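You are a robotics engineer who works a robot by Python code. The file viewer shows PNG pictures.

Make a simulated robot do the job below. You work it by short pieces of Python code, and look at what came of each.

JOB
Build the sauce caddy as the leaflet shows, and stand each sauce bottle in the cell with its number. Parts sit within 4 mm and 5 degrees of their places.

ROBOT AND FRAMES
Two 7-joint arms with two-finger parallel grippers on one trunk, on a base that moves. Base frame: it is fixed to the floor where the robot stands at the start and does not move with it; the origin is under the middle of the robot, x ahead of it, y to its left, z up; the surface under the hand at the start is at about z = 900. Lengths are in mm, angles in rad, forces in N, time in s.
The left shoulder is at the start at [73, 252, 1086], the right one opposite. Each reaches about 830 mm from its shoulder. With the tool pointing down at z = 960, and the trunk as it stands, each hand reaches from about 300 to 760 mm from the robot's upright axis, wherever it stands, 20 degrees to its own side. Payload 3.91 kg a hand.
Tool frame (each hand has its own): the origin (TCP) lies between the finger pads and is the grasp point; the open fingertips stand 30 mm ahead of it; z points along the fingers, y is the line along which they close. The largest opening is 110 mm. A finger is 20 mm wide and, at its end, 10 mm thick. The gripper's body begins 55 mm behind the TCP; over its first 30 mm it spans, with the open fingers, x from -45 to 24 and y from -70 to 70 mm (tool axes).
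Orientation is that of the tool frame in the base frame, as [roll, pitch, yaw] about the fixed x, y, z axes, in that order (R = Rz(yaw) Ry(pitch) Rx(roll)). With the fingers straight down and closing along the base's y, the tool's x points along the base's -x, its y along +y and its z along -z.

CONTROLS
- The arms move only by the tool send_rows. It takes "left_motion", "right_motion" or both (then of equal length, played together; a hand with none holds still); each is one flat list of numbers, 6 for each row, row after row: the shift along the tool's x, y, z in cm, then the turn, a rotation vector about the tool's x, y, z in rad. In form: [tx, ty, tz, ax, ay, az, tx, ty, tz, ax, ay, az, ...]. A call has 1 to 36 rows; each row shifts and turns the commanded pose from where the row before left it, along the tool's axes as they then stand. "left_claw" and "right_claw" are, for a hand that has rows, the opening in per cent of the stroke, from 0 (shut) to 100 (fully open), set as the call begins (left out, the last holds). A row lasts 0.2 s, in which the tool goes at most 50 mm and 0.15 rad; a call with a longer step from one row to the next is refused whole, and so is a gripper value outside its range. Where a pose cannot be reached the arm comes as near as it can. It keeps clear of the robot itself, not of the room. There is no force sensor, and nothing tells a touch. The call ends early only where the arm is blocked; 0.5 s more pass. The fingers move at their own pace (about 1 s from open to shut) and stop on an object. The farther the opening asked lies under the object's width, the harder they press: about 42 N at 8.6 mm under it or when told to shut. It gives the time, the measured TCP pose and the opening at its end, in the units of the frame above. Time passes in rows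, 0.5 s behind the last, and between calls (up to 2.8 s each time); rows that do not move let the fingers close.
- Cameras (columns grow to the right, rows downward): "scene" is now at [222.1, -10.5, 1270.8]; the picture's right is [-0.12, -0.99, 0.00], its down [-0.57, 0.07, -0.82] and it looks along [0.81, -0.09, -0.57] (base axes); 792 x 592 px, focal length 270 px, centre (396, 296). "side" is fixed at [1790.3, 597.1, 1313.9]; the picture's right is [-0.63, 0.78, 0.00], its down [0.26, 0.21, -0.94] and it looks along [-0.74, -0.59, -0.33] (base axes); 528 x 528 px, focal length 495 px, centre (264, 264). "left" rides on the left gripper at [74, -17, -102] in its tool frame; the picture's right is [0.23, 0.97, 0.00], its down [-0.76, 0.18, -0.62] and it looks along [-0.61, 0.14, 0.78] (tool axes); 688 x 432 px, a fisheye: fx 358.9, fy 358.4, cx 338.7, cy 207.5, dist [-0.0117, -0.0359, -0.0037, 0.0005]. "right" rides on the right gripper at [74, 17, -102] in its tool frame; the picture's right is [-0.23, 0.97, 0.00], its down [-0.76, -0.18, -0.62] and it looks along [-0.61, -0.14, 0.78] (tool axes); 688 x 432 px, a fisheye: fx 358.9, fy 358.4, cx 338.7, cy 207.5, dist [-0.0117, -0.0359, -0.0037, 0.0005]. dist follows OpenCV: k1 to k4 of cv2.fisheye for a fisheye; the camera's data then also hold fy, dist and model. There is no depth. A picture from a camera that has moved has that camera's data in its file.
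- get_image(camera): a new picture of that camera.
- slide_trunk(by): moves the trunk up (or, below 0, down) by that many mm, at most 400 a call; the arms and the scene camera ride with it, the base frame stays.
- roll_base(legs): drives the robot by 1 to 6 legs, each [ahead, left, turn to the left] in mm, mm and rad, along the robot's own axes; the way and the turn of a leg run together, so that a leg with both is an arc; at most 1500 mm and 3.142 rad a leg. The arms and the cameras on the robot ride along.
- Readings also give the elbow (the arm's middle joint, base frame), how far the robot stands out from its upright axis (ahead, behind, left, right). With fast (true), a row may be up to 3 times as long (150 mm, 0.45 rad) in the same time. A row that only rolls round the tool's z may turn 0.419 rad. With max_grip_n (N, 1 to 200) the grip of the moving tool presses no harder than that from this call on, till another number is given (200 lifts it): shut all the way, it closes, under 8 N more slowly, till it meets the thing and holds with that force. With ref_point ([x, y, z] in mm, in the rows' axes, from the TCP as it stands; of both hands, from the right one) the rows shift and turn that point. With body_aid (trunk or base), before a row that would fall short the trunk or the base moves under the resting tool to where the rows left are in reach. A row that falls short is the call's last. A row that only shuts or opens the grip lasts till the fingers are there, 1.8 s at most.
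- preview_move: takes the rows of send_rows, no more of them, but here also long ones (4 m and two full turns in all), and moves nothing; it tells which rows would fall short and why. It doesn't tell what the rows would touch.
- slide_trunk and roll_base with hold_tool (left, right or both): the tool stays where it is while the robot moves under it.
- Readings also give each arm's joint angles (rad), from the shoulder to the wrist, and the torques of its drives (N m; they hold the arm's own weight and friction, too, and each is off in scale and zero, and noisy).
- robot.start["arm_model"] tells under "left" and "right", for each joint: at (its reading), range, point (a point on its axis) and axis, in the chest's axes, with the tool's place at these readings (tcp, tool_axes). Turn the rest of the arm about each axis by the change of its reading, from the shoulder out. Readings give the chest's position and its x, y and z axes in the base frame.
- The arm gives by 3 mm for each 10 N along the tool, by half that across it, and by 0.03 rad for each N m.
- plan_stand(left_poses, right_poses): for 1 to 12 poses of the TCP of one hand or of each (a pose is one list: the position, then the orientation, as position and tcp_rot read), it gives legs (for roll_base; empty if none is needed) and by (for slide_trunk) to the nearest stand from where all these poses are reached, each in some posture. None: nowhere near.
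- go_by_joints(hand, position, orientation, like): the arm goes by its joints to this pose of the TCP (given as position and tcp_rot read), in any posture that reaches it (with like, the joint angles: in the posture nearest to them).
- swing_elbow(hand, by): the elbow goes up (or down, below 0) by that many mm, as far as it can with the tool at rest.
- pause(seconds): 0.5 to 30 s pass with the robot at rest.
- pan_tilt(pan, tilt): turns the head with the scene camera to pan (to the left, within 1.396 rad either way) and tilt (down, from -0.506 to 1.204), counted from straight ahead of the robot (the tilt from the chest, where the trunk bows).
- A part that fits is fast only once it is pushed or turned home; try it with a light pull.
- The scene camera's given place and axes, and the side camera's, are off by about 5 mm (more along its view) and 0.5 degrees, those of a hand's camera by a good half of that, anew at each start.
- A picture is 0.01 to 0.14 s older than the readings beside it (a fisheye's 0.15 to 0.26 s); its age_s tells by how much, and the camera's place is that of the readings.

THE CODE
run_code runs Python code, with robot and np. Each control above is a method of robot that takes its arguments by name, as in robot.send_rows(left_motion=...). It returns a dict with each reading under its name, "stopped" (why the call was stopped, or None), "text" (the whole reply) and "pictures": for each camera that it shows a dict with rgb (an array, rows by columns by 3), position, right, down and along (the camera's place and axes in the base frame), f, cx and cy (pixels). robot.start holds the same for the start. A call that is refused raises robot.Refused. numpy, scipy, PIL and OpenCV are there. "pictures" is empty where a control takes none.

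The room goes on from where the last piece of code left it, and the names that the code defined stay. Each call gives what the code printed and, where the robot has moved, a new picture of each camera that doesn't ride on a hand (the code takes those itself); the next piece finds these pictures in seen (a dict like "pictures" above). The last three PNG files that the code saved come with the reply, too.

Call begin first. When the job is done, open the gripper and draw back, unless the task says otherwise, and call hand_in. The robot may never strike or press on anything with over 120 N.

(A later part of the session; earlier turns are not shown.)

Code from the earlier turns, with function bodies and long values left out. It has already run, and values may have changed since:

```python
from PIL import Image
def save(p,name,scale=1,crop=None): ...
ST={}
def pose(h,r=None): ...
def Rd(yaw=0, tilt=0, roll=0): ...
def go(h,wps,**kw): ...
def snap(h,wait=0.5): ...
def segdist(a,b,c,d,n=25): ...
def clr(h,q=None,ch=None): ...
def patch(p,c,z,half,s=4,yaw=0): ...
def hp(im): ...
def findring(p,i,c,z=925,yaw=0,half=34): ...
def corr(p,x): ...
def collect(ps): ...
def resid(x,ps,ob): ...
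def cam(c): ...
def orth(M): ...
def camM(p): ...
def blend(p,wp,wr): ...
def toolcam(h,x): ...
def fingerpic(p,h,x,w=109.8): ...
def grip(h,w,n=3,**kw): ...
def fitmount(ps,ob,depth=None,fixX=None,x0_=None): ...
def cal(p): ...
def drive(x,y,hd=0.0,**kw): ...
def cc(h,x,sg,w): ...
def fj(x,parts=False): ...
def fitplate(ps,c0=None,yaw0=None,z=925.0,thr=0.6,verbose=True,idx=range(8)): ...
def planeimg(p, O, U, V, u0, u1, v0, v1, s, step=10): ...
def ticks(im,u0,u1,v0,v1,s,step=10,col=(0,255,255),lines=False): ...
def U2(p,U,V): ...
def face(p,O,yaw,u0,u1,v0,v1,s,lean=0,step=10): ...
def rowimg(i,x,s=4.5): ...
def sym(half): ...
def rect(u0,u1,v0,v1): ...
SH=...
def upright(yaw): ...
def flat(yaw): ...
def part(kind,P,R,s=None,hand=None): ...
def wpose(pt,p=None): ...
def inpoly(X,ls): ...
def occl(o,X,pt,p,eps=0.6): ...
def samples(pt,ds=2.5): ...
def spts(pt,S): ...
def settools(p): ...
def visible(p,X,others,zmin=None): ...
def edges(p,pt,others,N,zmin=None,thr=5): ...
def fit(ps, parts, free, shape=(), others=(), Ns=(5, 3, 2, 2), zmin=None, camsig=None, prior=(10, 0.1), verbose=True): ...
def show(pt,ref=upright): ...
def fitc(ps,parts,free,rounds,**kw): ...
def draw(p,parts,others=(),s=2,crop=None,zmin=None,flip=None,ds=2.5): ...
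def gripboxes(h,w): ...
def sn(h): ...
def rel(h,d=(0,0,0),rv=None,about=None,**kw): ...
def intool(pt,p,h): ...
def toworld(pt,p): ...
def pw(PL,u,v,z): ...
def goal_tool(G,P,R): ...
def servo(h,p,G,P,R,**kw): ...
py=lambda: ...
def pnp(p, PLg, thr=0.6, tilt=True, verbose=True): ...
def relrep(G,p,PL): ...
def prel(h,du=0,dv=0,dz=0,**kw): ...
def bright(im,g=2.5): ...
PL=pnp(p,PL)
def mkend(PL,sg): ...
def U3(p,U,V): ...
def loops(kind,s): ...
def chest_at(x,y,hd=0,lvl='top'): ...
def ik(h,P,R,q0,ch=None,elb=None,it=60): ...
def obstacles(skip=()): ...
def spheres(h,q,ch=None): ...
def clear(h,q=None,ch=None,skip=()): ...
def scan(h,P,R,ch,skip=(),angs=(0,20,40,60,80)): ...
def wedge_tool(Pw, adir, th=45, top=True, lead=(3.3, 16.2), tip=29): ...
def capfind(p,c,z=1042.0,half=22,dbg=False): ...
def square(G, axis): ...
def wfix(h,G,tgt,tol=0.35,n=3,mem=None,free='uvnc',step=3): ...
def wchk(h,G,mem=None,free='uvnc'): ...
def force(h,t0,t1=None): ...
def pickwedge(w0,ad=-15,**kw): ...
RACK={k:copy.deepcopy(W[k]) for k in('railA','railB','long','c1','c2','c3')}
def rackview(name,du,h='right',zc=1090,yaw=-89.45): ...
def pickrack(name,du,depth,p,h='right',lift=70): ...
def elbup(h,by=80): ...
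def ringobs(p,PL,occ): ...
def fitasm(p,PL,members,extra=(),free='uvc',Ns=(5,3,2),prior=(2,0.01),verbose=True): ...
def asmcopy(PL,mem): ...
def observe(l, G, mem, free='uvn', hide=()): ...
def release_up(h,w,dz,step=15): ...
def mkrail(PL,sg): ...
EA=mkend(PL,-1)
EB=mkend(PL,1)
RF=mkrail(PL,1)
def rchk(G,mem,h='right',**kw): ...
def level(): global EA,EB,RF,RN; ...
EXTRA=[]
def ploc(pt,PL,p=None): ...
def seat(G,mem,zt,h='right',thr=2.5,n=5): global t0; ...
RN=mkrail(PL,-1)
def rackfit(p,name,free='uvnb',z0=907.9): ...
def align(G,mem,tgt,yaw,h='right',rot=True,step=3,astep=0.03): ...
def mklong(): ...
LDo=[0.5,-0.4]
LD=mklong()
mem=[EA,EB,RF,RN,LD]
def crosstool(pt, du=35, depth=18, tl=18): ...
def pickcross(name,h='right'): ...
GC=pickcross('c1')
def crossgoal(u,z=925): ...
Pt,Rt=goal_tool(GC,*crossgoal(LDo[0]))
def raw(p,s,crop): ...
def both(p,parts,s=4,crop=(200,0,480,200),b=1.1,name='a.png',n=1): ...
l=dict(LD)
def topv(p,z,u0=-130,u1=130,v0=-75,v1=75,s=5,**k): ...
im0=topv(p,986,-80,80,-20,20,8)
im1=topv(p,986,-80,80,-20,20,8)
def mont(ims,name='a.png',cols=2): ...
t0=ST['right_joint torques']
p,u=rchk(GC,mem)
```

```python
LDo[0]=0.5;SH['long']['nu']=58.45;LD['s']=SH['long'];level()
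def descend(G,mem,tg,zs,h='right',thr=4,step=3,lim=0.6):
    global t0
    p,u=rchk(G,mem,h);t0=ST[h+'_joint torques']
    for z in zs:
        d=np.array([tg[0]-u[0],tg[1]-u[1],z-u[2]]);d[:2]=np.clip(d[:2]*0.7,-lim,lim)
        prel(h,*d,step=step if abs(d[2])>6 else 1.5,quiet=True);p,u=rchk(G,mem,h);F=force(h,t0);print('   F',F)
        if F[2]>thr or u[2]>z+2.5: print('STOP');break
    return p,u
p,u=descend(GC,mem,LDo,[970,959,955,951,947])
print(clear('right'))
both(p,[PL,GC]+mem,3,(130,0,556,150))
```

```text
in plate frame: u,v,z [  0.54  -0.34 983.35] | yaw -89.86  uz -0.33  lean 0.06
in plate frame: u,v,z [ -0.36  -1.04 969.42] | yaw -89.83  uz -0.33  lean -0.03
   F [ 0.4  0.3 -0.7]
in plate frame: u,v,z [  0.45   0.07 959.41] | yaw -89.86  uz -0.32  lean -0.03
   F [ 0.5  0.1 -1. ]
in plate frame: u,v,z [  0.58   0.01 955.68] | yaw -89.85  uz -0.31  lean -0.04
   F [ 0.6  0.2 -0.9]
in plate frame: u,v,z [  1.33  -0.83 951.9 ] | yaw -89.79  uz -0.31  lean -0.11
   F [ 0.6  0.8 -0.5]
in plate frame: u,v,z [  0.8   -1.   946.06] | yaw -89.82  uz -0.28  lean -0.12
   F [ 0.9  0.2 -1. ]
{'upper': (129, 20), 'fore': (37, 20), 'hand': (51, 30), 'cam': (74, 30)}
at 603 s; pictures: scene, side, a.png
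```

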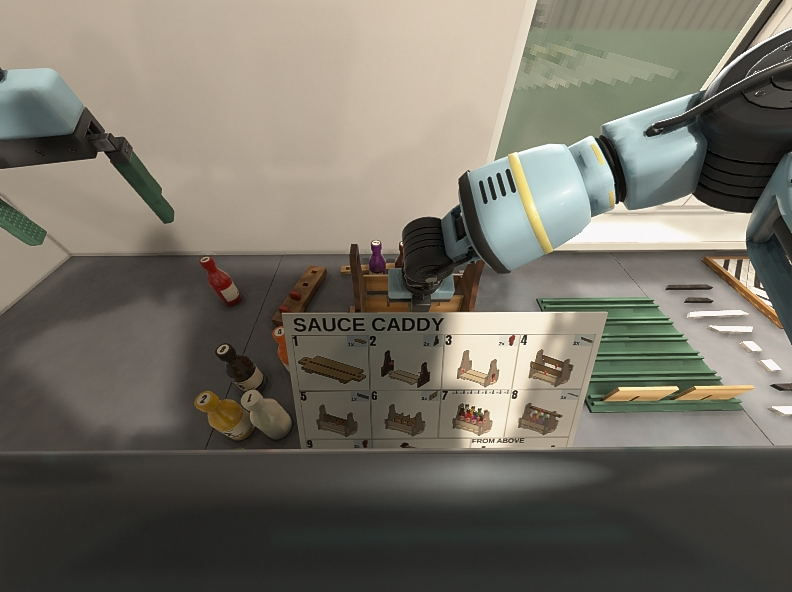

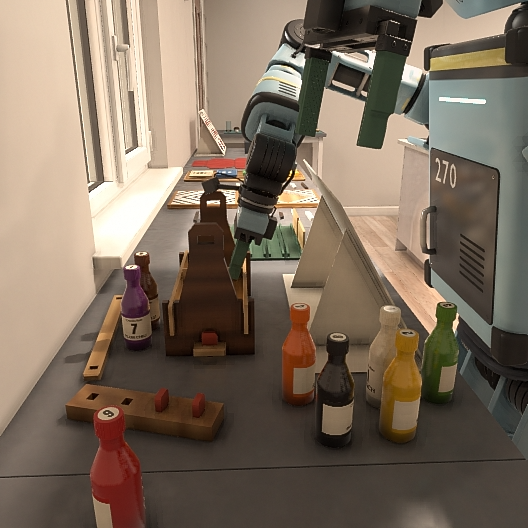

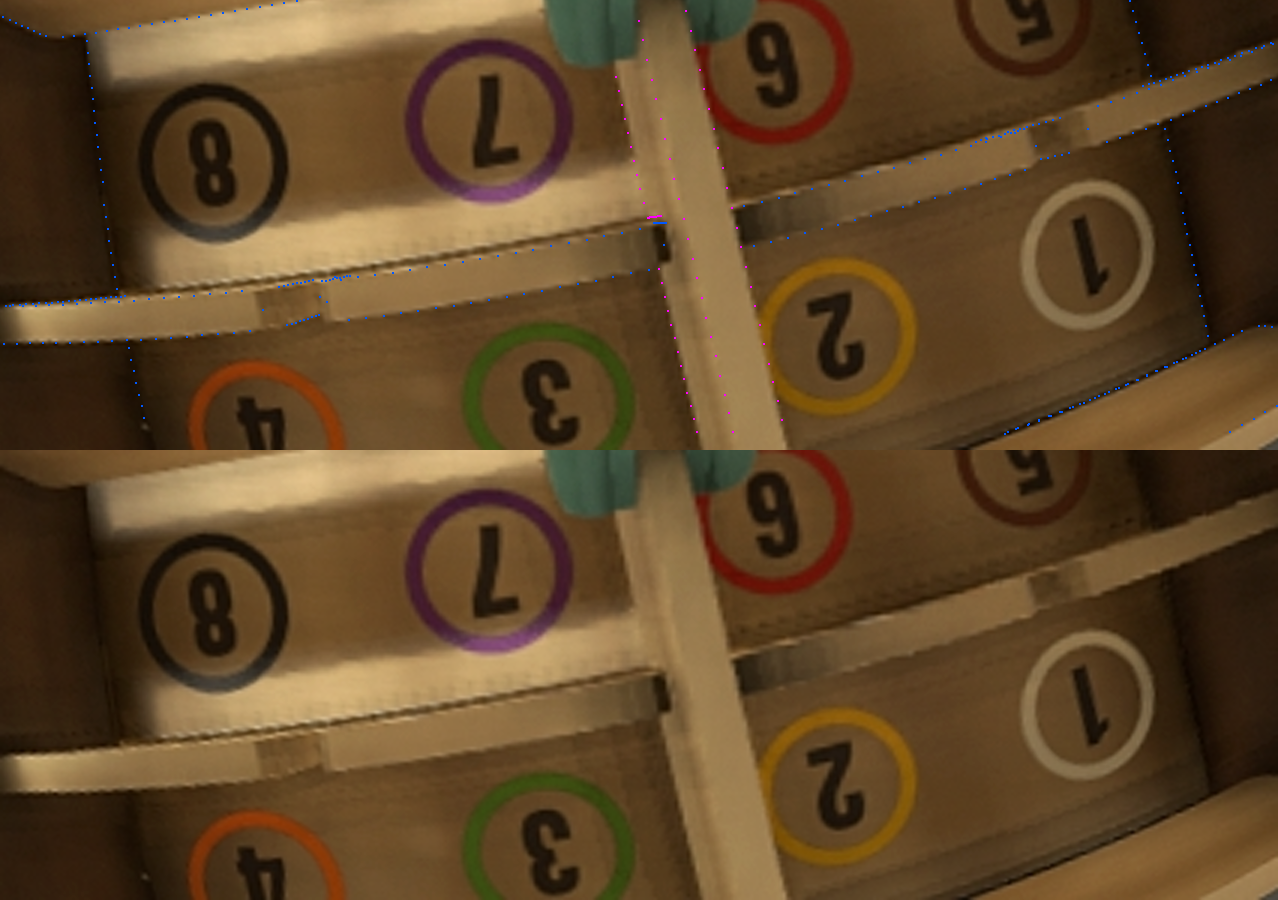

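```python
p,u=descend(GC,mem,LDo,[936,929,926.5]);print(clear('right'))
both(p,[PL,GC]+mem,3,(130,0,556,250))
```

```text
in plate frame: u,v,z [  0.75  -1.   946.12] | yaw -89.83  uz -0.29  lean -0.10
in plate frame: u,v,z [  0.63  -0.63 935.05] | yaw -89.86  uz -0.32  lean 0.09
   F [ 0.6  0.  -1.2]
in plate frame: u,v,z [  0.58  -0.47 929.9 ] | yaw -89.87  uz -0.36  lean 0.12
   F [ 0.9  0.  -1.3]
in plate frame: u,v,z [  0.77   0.47 925.93] | yaw -89.86  uz -0.48  lean 0.24
   F [ 0.6  0.1 -1.5]
{'upper': (111, 20), 'fore': (33, 20), 'hand': (49, 30), 'cam': (70, 30)}
at 608 s; pictures: scene, side, a.png
```

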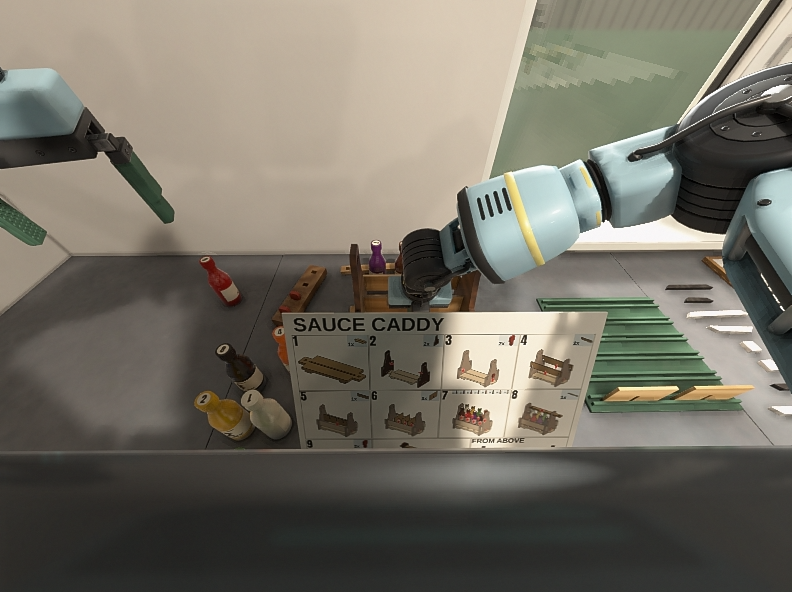

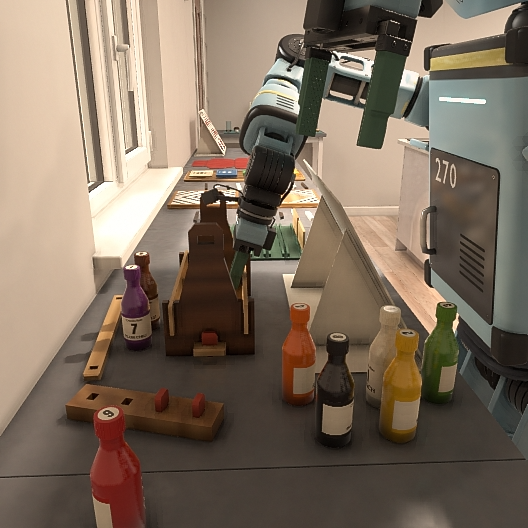

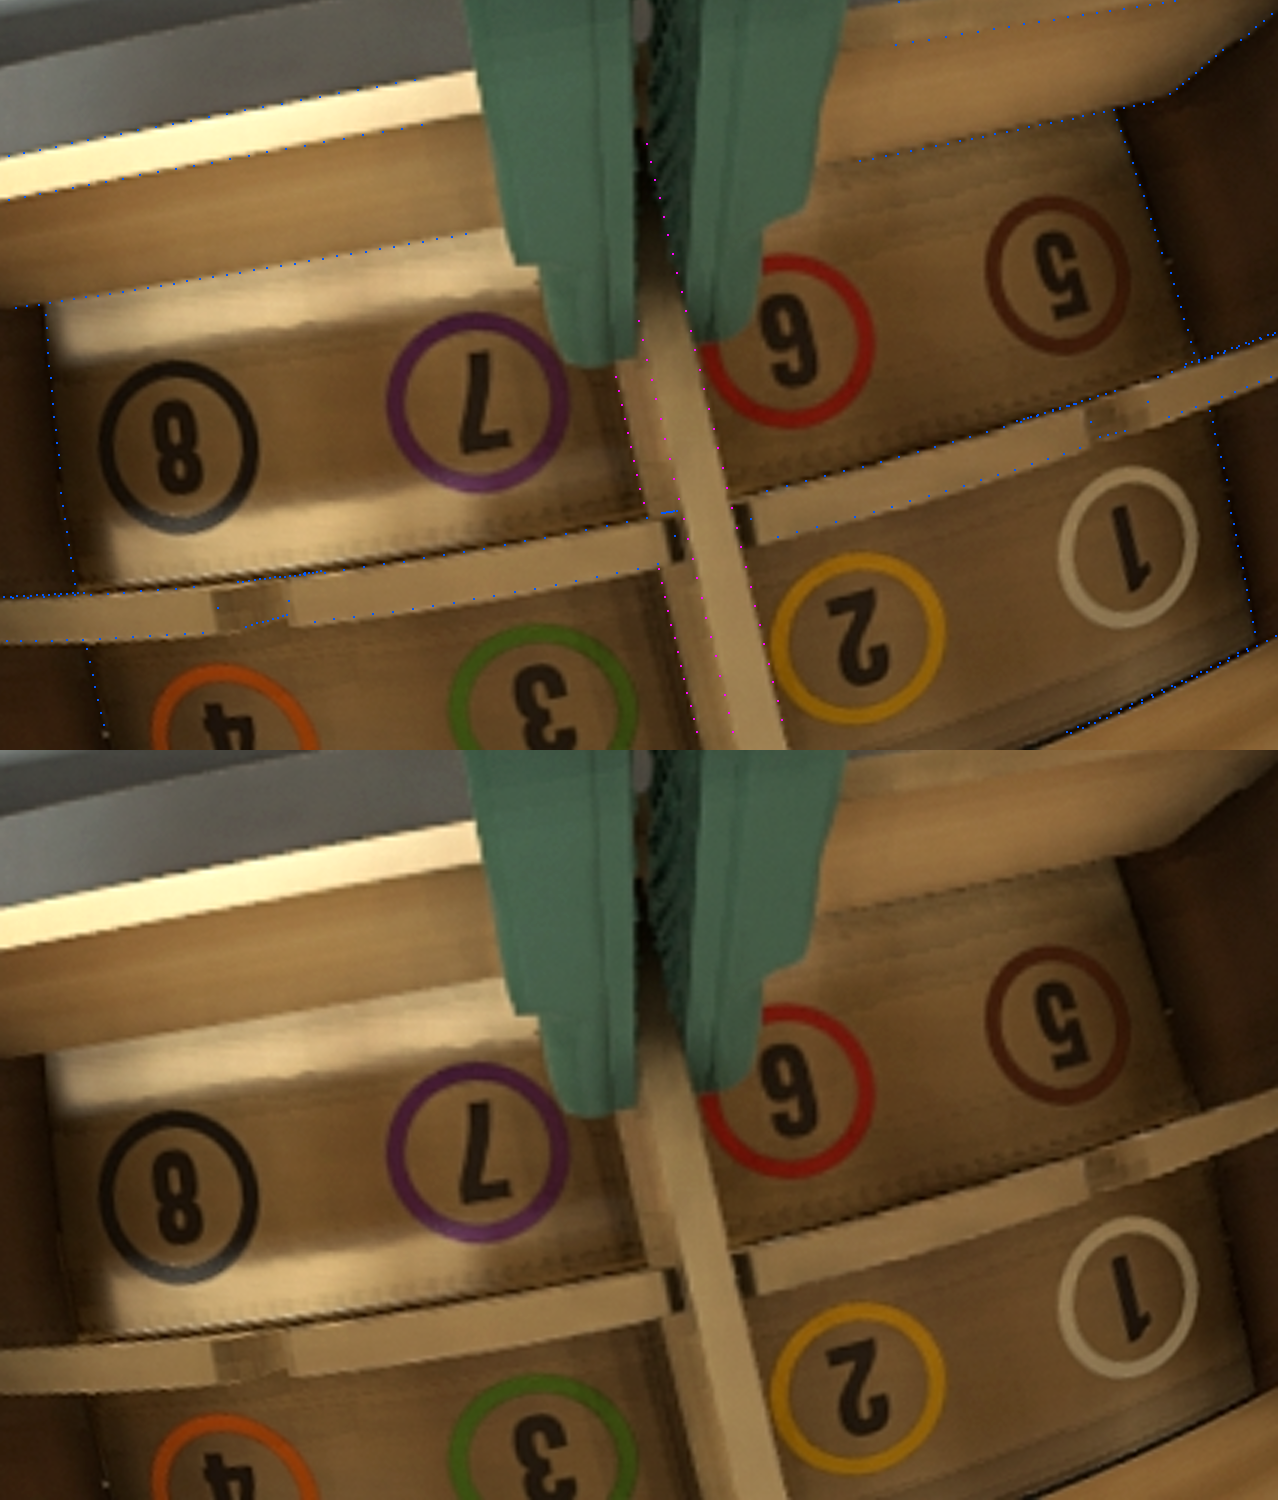

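```python
prel('right',0,-0.4,-0.9,step=1,quiet=True);p,u=rchk(GC,mem);print(force('right',t0))
release_up('right',16,130)
def mkcross(u): return part('cross',pw(PL,u,LDo[1],925),upright(py()-90))
C0=mkcross(0.5);EXTRA.append((C0,lambda: mkcross(0.5)));mem=mem+[C0]
p=sn('right');fitasm(p,PL,mem,[],free='uvnc',Ns=(4,2));level()
c=dict(C0);fit([p],[c],['vnb'],others=[PL]+mem[:-1],Ns=(3,2),prior=(1,0.01));relrep(c,p,PL)
save(bright(draw(p,[PL]+mem,s=3,crop=(100,0,580,220)),1.2),'a.png')
```

```text
in plate frame: u,v,z [  0.72  -0.14 925.1 ] | yaw -89.82  uz -0.39  lean 0.15
[ 0.7 -0.2 -0.5]
{'upper': (163, 20), 'fore': (109, 20), 'hand': (78, 20), 'cam': (143, 30)}
asm [788.06 904.66 919.39] yaw 0.73 n 1346 rings 8 med 0.33 sd [0.04 0.03 0.11 0.03]
fit n 129 med|r| 0.19 inl 0.93 sd [0.97 0.1  0.28]
in plate frame: u,v,z [  0.57  -0.4  924.66] | yaw -89.82  uz 0.00  lean 0.00
at 613 s; pictures: scene, side, a.png
```

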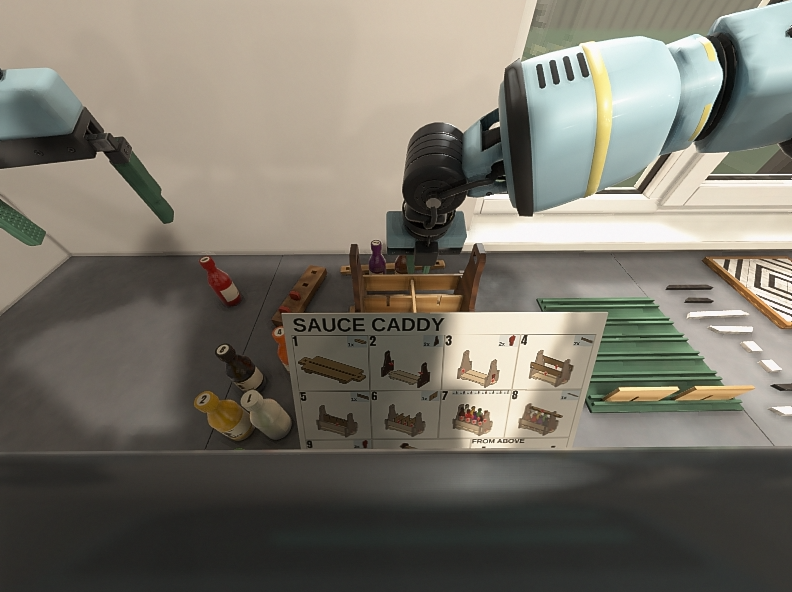

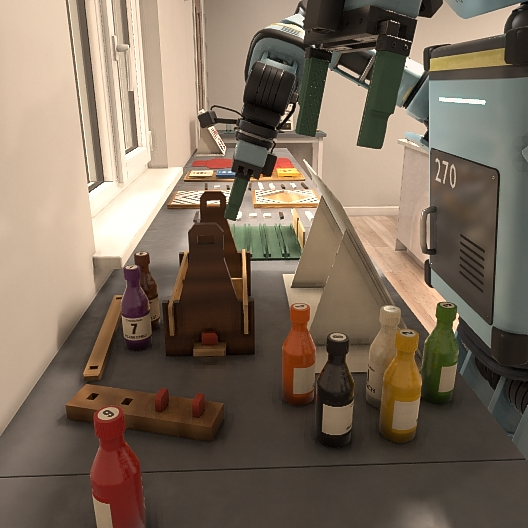

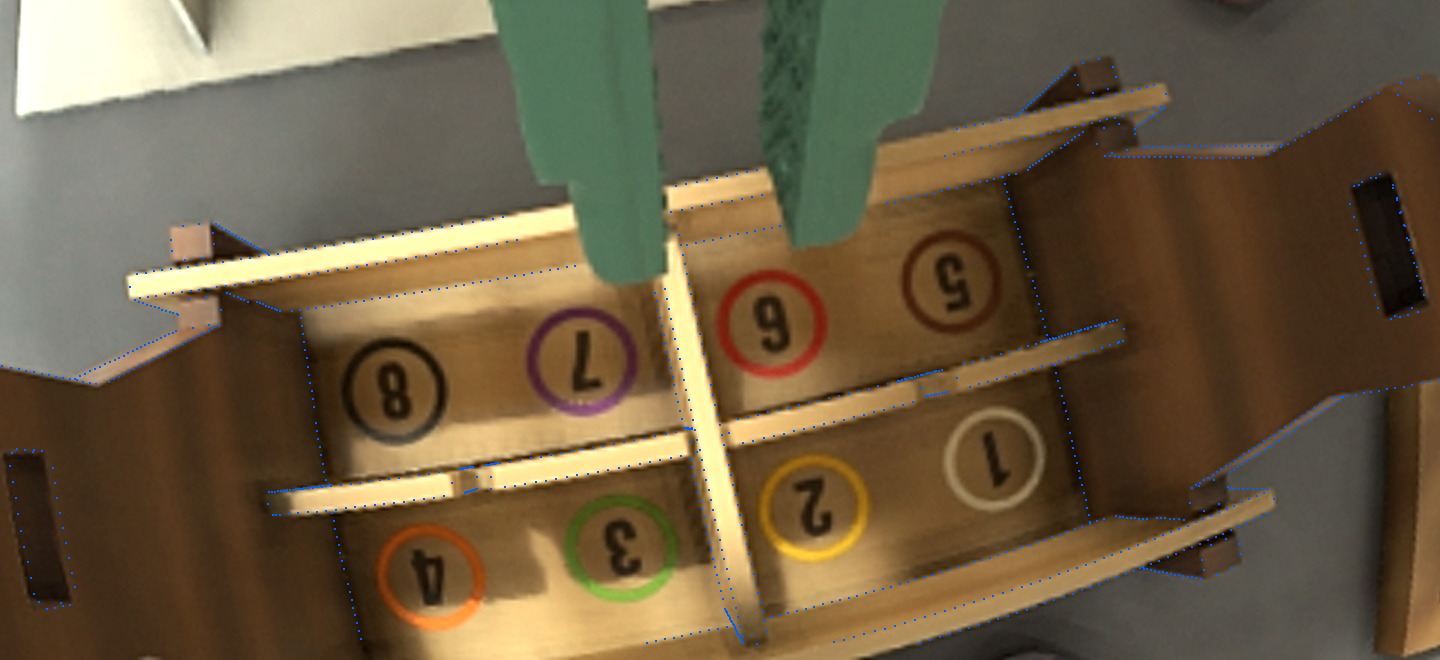

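```python
go('right',[(Pt+[0,0,225],Rt),([755,640,1220],Rd(-130,-18)),([660,450,1180],Rd(-89,-14))],step=30);print(clear('right'))
print(list(RACK))
GC=pickcross('c2')
```

```text
right P [ 660.   447.9 1183.7] rot(xyz vs down) [  0.   13.6 -89.1] w 15.5 q [2.225, 1.442, -1.868, 1.644, -1.244, 1.761, -1.332] elb [ 364.  369. 1291.]
{'upper': (238, 20), 'fore': (269, 20), 'hand': (229, 20), 'cam': (211, 20)}
['c2', 'c3']
right P [ 576.5  447.  1052.6] rot(xyz vs down) [ -0.3  17.9 -89.6] w 30.4 q [2.075, 1.784, -1.918, 1.941, -1.332, 1.545, -1.41] elb [ 271.  367. 1228.]
asm [581.53 491.5  909.95] yaw 0.42 n 153 rings 0 med 0.25 sd [0.61 0.93 0.1  0.14]
asm [581.56 490.58 906.89] yaw 0.37 n 131 rings 0 med 0.2 sd [0.15 0.7  0.11 0.16]
asm [581.74 489.51 906.42] yaw 0.46 n 126 rings 0 med 0.2 sd [0.17 0.71 0.11 0.15]
G [18.81 -0.1  83.13] [[-0.95  0.31 -0.  ]
 [-0.   -0.01 -1.  ]
 [-0.31 -0.95  0.01]]
width 4.9
right P [ 582.9  446.2 1059.4] rot(xyz vs down) [ -0.3  18.  -89.6] w 4.9 q [2.0, 1.763, -1.838, 1.923, -1.309, 1.543, -1.412] elb [ 278.  367. 1238.]
fit n 82 med|r| 0.15 inl 0.99 sd [0.15 0.06 0.27]
g [19.15  0.01 83.24] [[-0.95  0.31  0.  ]
 [-0.   -0.   -1.  ]
 [-0.31 -0.95  0.  ]]
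at 629 s; pictures: scene, side, a.png
```

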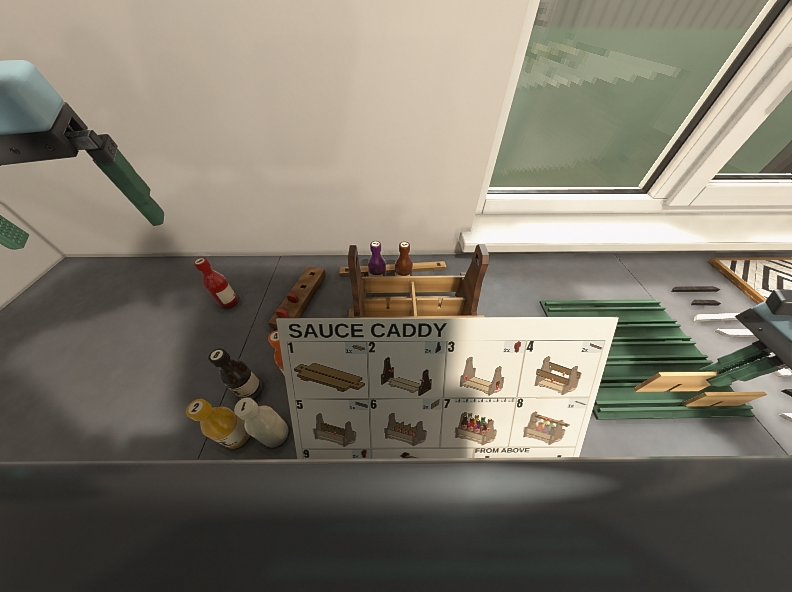

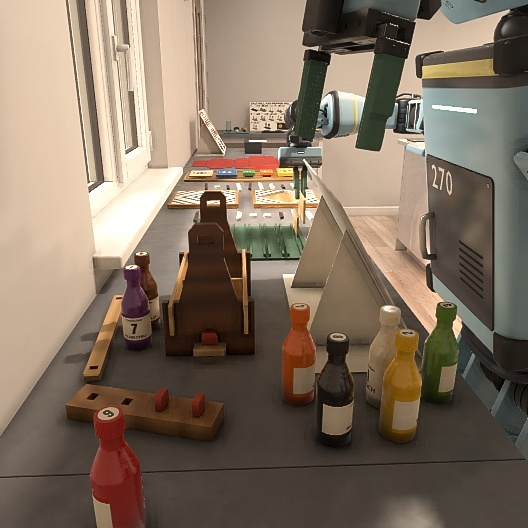

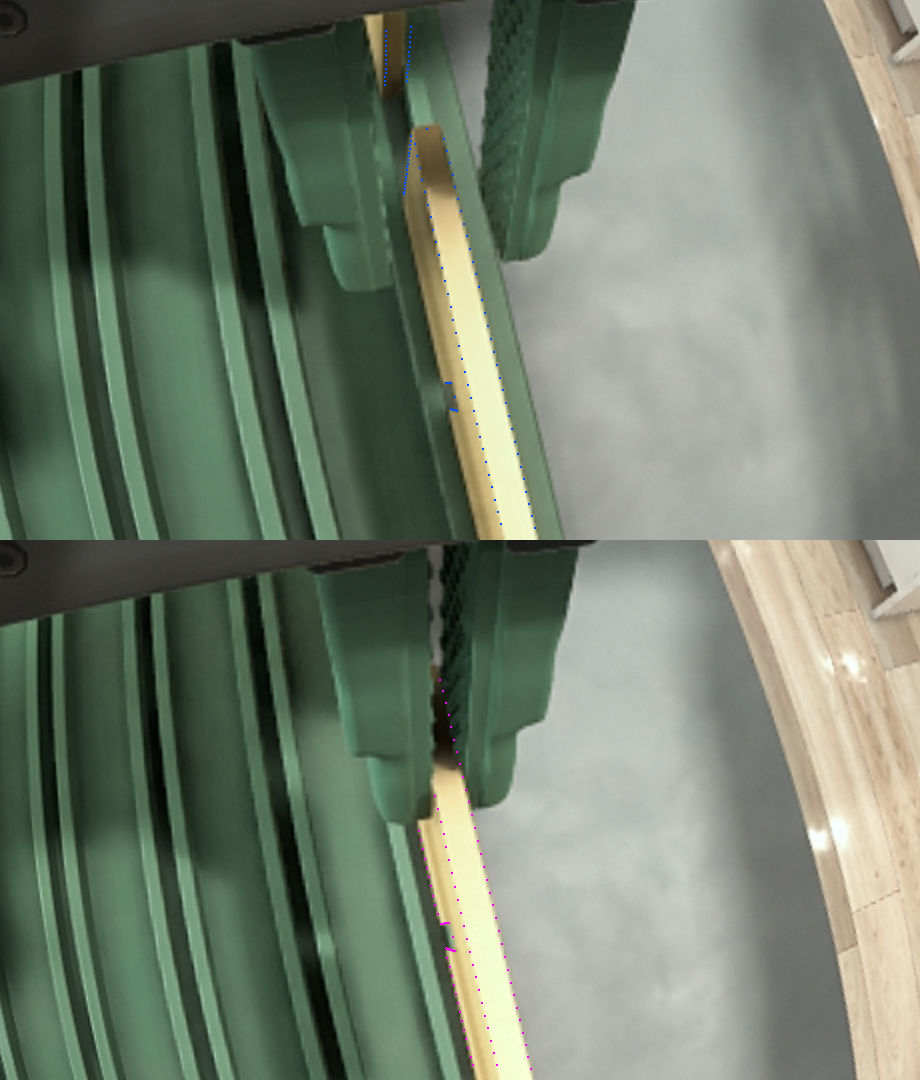

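```python
def carrycross(u):
    global Pt,Rt
    Pt,Rt=goal_tool(GC,*crossgoal(u));print(Pt);P0,R0_=pose('right')
    go('right',[(P0+[20,0,150],R0_),([755,640,1230],Rd(-130,-18)),(Pt+[0,0,232],Rt)],step=28,quiet=True);print(clear('right'))
    elbup('right',70)
    go('right',[(Pt+[0,0,130],Rt)],step=20);print(clear('right'))
    p=sn('right');fitasm(p,PL,mem,[GC],free='uvnc',Ns=(6,3,2));x=relrep(GC,p,PL);level()
    prel('right',u-x[0],LDo[1]-x[1],1010-x[2],step=10,quiet=True)
    align(GC,mem,[u,LDo[1],1001],-90,rot=False)
    p,x=rchk(GC,mem)
    g=dict(GC);fit([p],[g],['unb'],others=[PL]+mem,Ns=(3,2),prior=(1,0.004));print(GC['P'],g['P'],g['R'].round(3));print(clear('right'))
    both(p,[PL,GC]+mem,3,(220,0,460,230),n=2)
    return p
p=carrycross(-57.95)
```

```text
[743.45 962.05 998.31]
{'upper': (156, 20), 'fore': (194, 20), 'hand': (140, 20), 'cam': (207, 'wall')}
elb [ 550.  692. 1483.] {'upper': (200, 20), 'fore': (200, 20), 'hand': (139, 20), 'cam': (207, 'wall')}
right P [ 744.2  960.  1131. ] rot(xyz vs down) [  -0.1   17.8 -179.5] w 4.9 q [2.417, 0.031, -2.208, 1.709, -1.189, 0.937, 1.414] elb [ 571.  713. 1456.]
{'upper': (184, 20), 'fore': (114, 20), 'hand': (66, 30), 'cam': (133, 30)}
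asm [787.68 903.   918.77] yaw 0.78 n 1121 rings 3 med 0.26 sd [0.05 0.04 0.13 0.04]
in plate frame: u,v,z [ -57.27    0.08 1057.76] | yaw -90.16  uz 0.22  lean 0.10
in plate frame: u,v,z [ -57.84   -1.4  1008.69] | yaw -90.17  uz 0.06  lean 0.24
in plate frame: u,v,z [ -57.69   -0.19 1002.13] | yaw -90.18  uz 0.04  lean 0.20
fit n 82 med|r| 0.16 inl 0.94 sd [0.19 0.07 0.27]
[18.81  0.01 83.13] [19.08 -0.1  83.22] [[-0.95  0.31  0.  ]
 [-0.   -0.   -1.  ]
 [-0.31 -0.95  0.  ]]
{'upper': (168, 20), 'fore': (70, 20), 'hand': (26, 30), 'cam': (87, 30)}
at 641 s; pictures: scene, side, a.png
```

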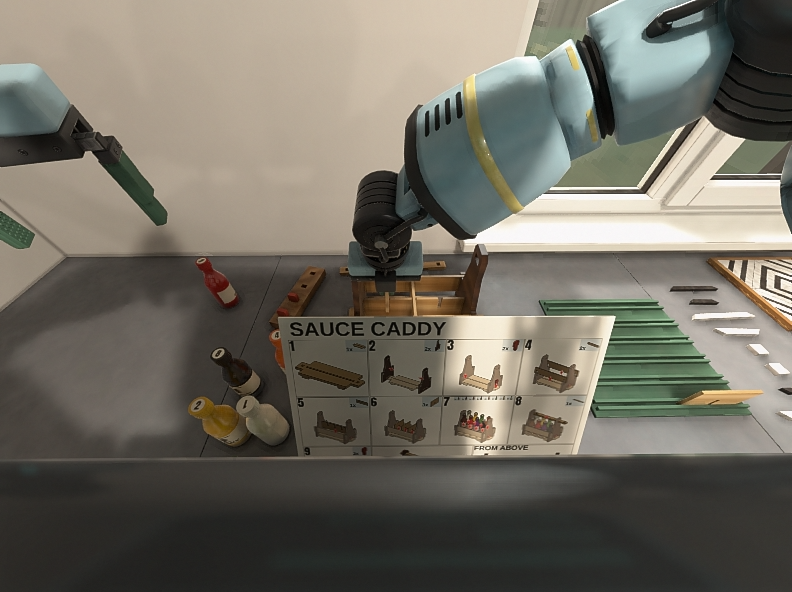

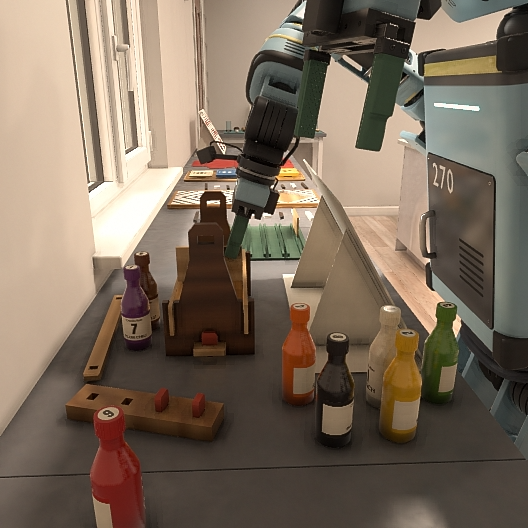

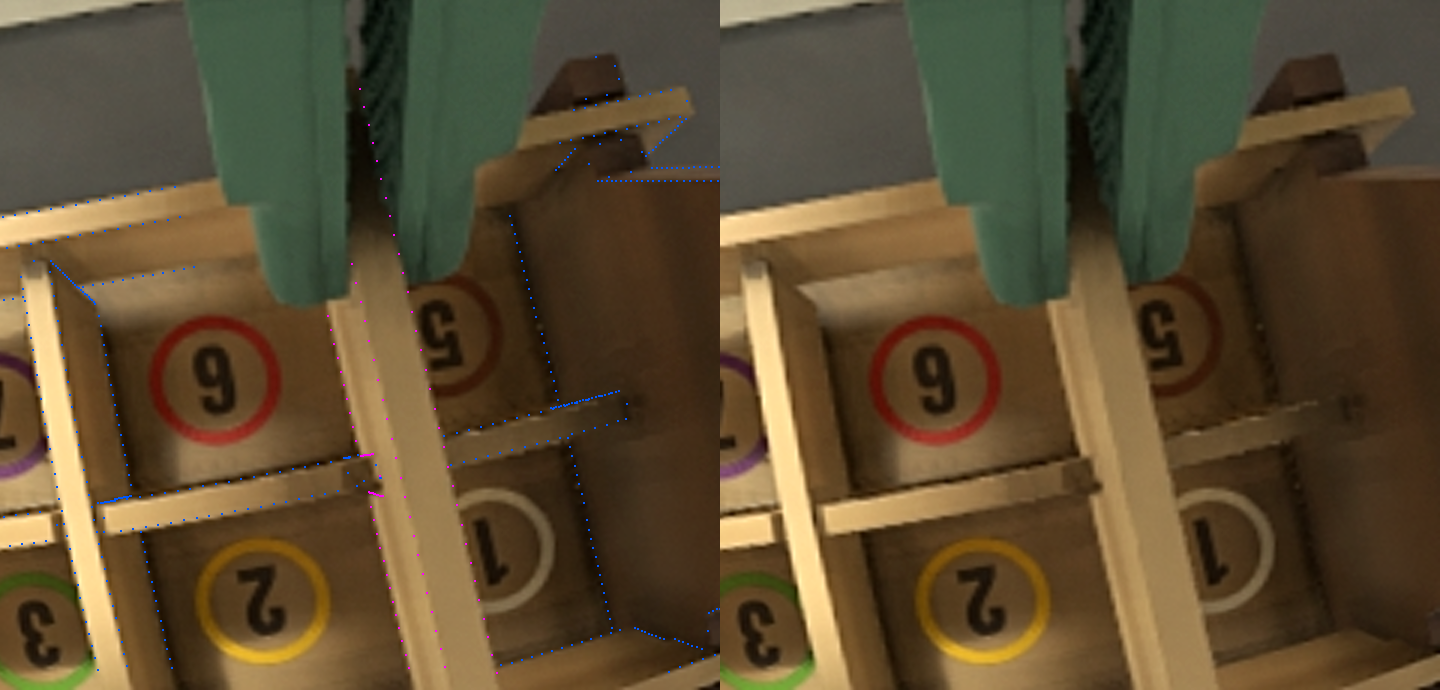

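```python
tg=[-57.95,-0.3]
p,u=descend(GC,mem,tg,[991,987,983,970,959,955,951,947]);print(clear('right'))
s=robot.get_image(camera='side')['pictures']['side']
mont([bright(draw(p,[PL,GC]+mem,s=3,crop=(130,0,556,150)),1.2),raw(s,5,(150,130,330,300))],'a.png',1)
```

```text
in plate frame: u,v,z [ -57.68   -0.15 1002.25] | yaw -90.20  uz 0.03  lean 0.21
in plate frame: u,v,z [-57.33   0.24 990.59] | yaw -90.22  uz 0.05  lean 0.16
   F [-0.   0.1  0.2]
in plate frame: u,v,z [-58.6   -0.75 986.32] | yaw -90.19  uz 0.05  lean 0.16
   F [ 0.2  0.3 -0. ]
in plate frame: u,v,z [-57.4   -0.62 982.2 ] | yaw -90.22  uz 0.07  lean 0.17
   F [ 0.5  0.3 -0.4]
in plate frame: u,v,z [-57.8   -0.12 971.  ] | yaw -90.19  uz 0.09  lean 0.10
   F [ 0.8  0.  -0.5]
in plate frame: u,v,z [-58.32  -0.05 957.87] | yaw -90.11  uz -0.13  lean 0.12
   F [ 1.3  0.3 -1.6]
in plate frame: u,v,z [-58.48  -0.58 955.  ] | yaw -90.14  uz 0.21  lean 0.12
   F [ 1.3 -0.1 -1.7]
in plate frame: u,v,z [-57.9   -0.49 952.25] | yaw -90.15  uz 0.10  lean 0.17
   F [ 1.6  0.2 -1.5]
in plate frame: u,v,z [-57.85   0.13 946.3 ] | yaw -90.15  uz 0.20  lean 0.12
   F [ 1.8  0.5 -2.2]
{'upper': (136, 20), 'fore': (41, 20), 'hand': (12, 30), 'cam': (54, 30)}
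at 654 s; pictures: scene, side, a.png
```

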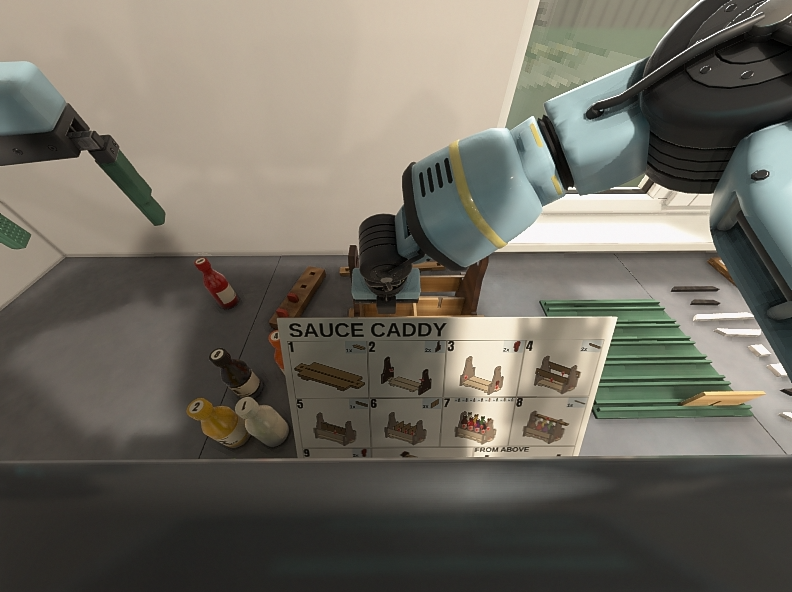

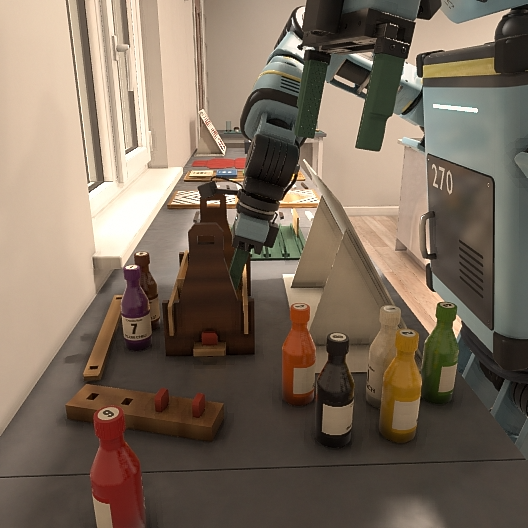

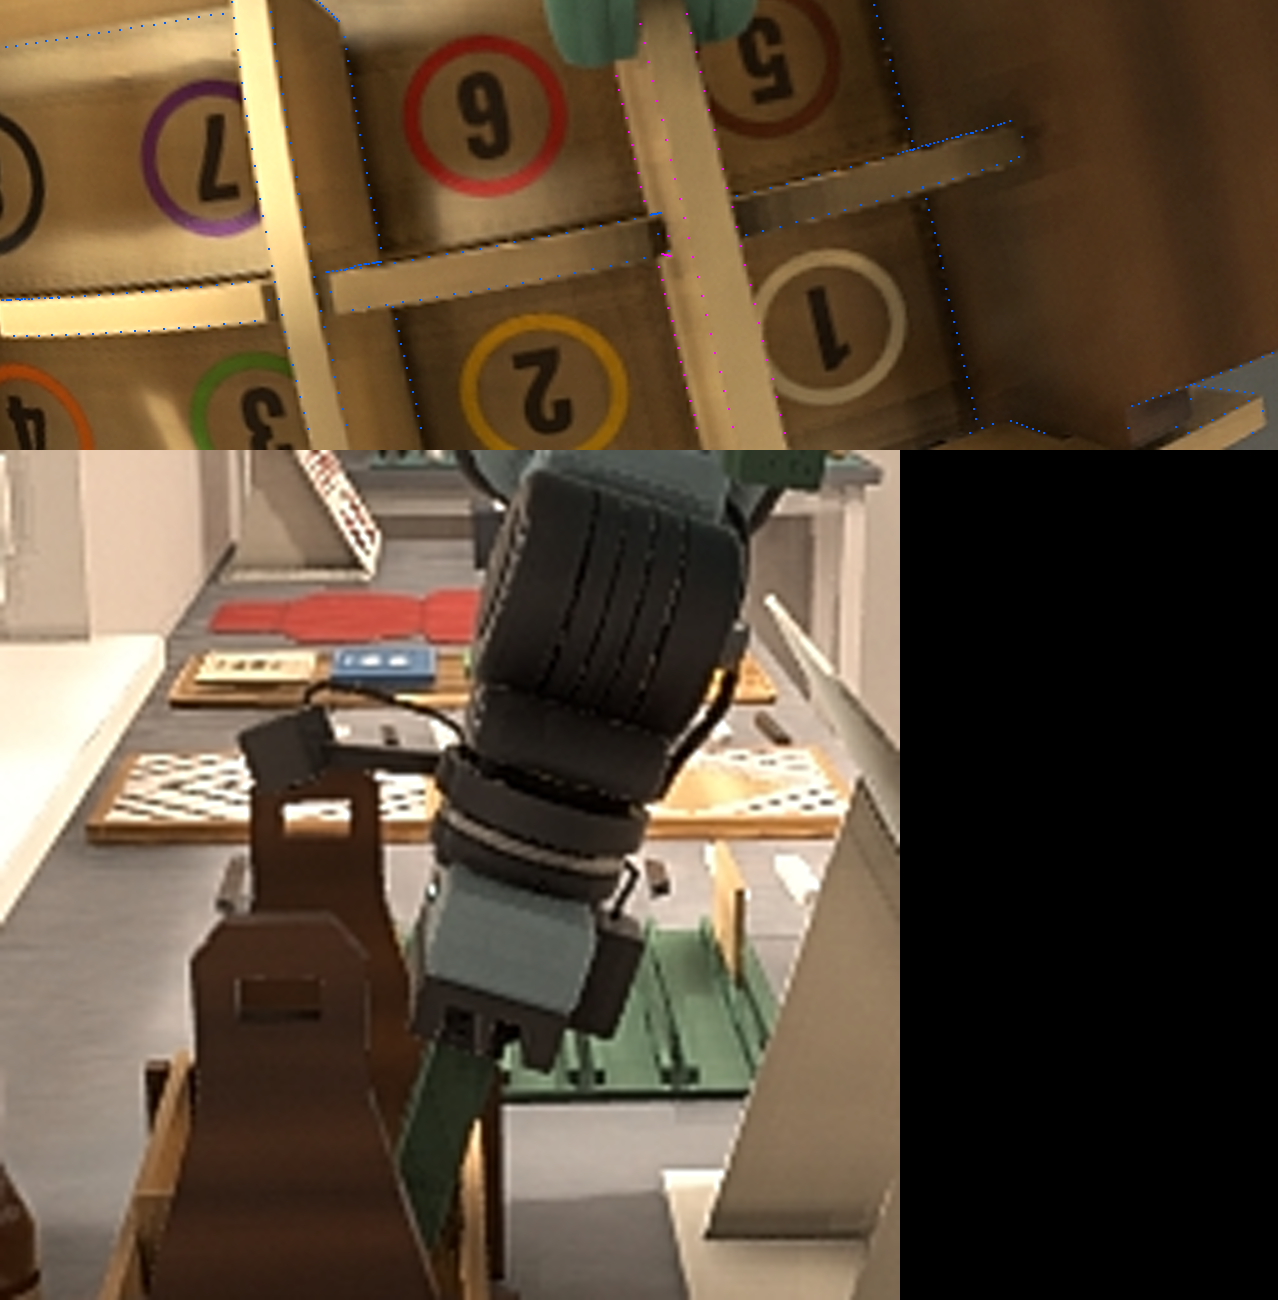

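```python
p,u=descend(GC,mem,tg,[936,929,926.3]);print(clear('right'))
t0=ST['right_joint torques']
prel('right',0,0,-1.3,step=1.3,quiet=True);p,u=rchk(GC,mem);print(force('right',t0))
s=robot.get_image(camera='side')['pictures']['side']
mont([bright(raw(p,3,(130,0,556,200)),1.2),raw(s,4,(150,130,330,300))],'a.png',1)
```

```text
in plate frame: u,v,z [-57.84   0.22 946.41] | yaw -90.16  uz 0.18  lean 0.12
in plate frame: u,v,z [-58.18  -0.24 935.46] | yaw -90.14  uz 0.14  lean 0.21
   F [ 1.3 -0.2 -1.8]
in plate frame: u,v,z [-57.96  -0.36 929.44] | yaw -90.13  uz 0.24  lean 0.24
   F [ 1.   0.1 -1.1]
in plate frame: u,v,z [-57.29  -0.32 925.96] | yaw -90.08  uz 0.16  lean 0.10
   F [ 0.9  0.6 -1. ]
{'upper': (118, 20), 'fore': (33, 20), 'hand': (13, 30), 'cam': (48, 30)}
in plate frame: u,v,z [-57.14  -0.1  925.03] | yaw -90.10  uz -0.03  lean 0.11
[ 0.2 -0.5 -0.2]
at 660 s; pictures: scene, side, a.png
```

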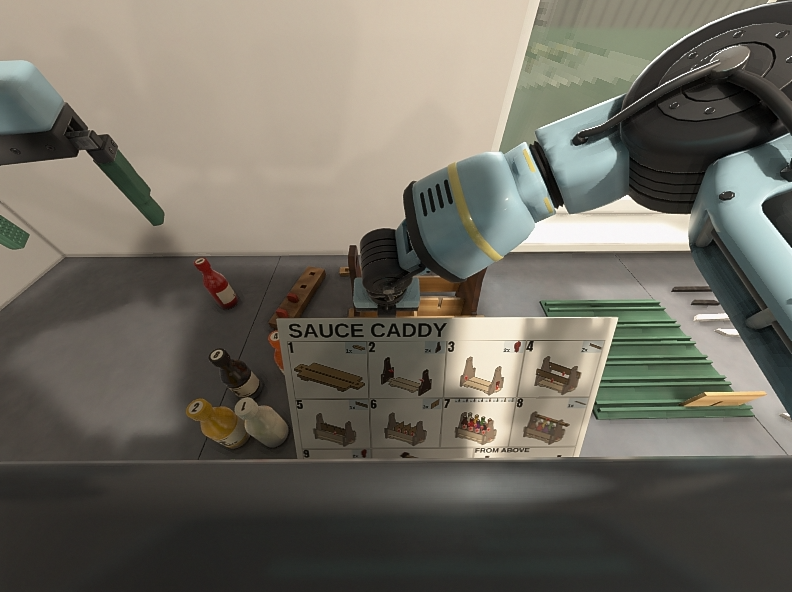

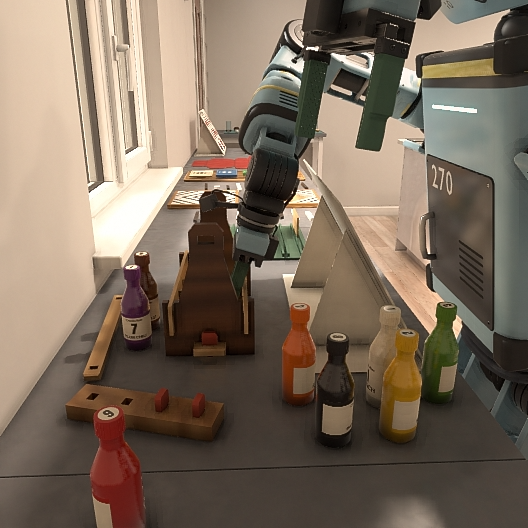

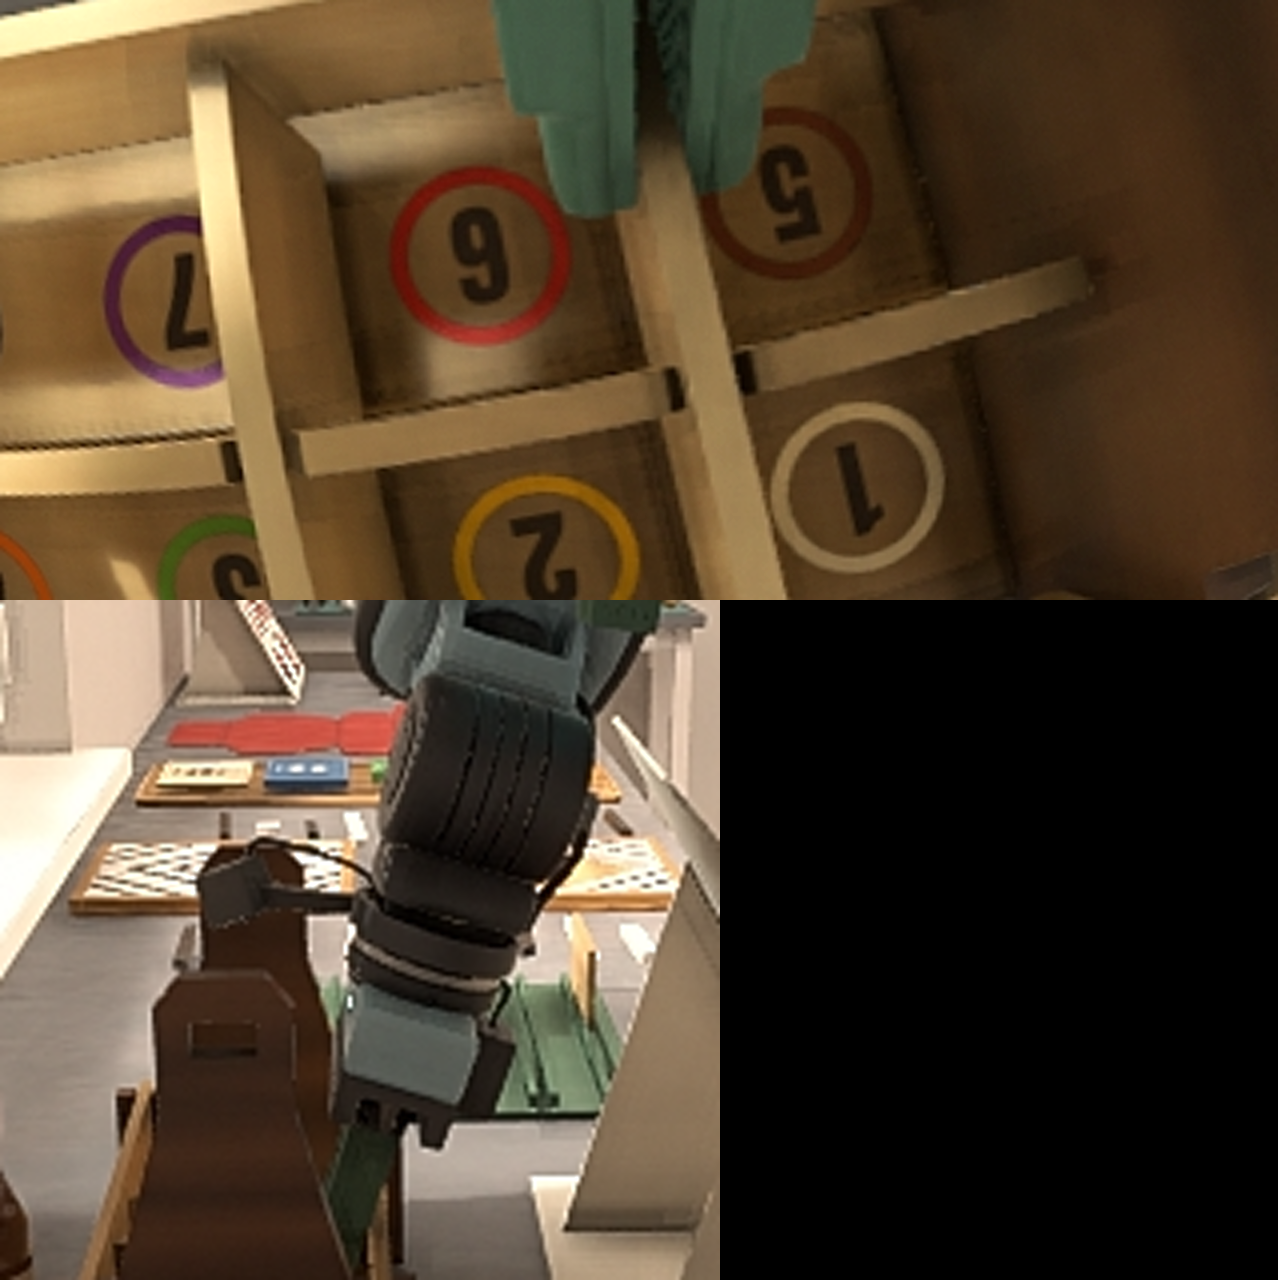

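```python
prel('right',-0.6,-0.1,-1.2,step=1.3,quiet=True);p,u=rchk(GC,mem);print(force('right',t0))
release_up('right',16,130)
C1=mkcross(-57.8);EXTRA.append((C1,lambda: mkcross(-57.8)));mem=mem+[C1]
p=sn('right');fitasm(p,PL,mem,[],free='uvnc',Ns=(4,2));level()
for cc in (C0,C1):
    c=dict(cc);fit([p],[c],['vnb'],others=[PL]+[m for m in mem if m is not cc],Ns=(3,2),prior=(1,0.01));relrep(c,p,PL)
save(bright(draw(p,[PL]+mem,s=3,crop=(100,0,580,220)),1.2),'a.png')
```

```text
in plate frame: u,v,z [-57.82  -0.32 923.29] | yaw -90.09  uz 0.23  lean 0.11
[ 0.2 -0.3 -0.2]
{'upper': (162, 20), 'fore': (110, 20), 'hand': (64, 30), 'cam': (131, 30)}
asm [787.38 904.13 920.08] yaw 0.70 n 1252 rings 5 med 0.26 sd [0.04 0.03 0.14 0.04]
fit n 133 med|r| 0.13 inl 0.98 sd [0.88 0.15 0.27]
in plate frame: u,v,z [  0.58  -0.4  924.36] | yaw -89.97  uz 0.00  lean 0.00
fit n 132 med|r| 0.16 inl 0.96 sd [0.97 0.1  0.29]
in plate frame: u,v,z [-57.98  -0.4  924.97] | yaw -90.24  uz 0.00  lean 0.00
at 665 s; pictures: scene, side, a.png
```

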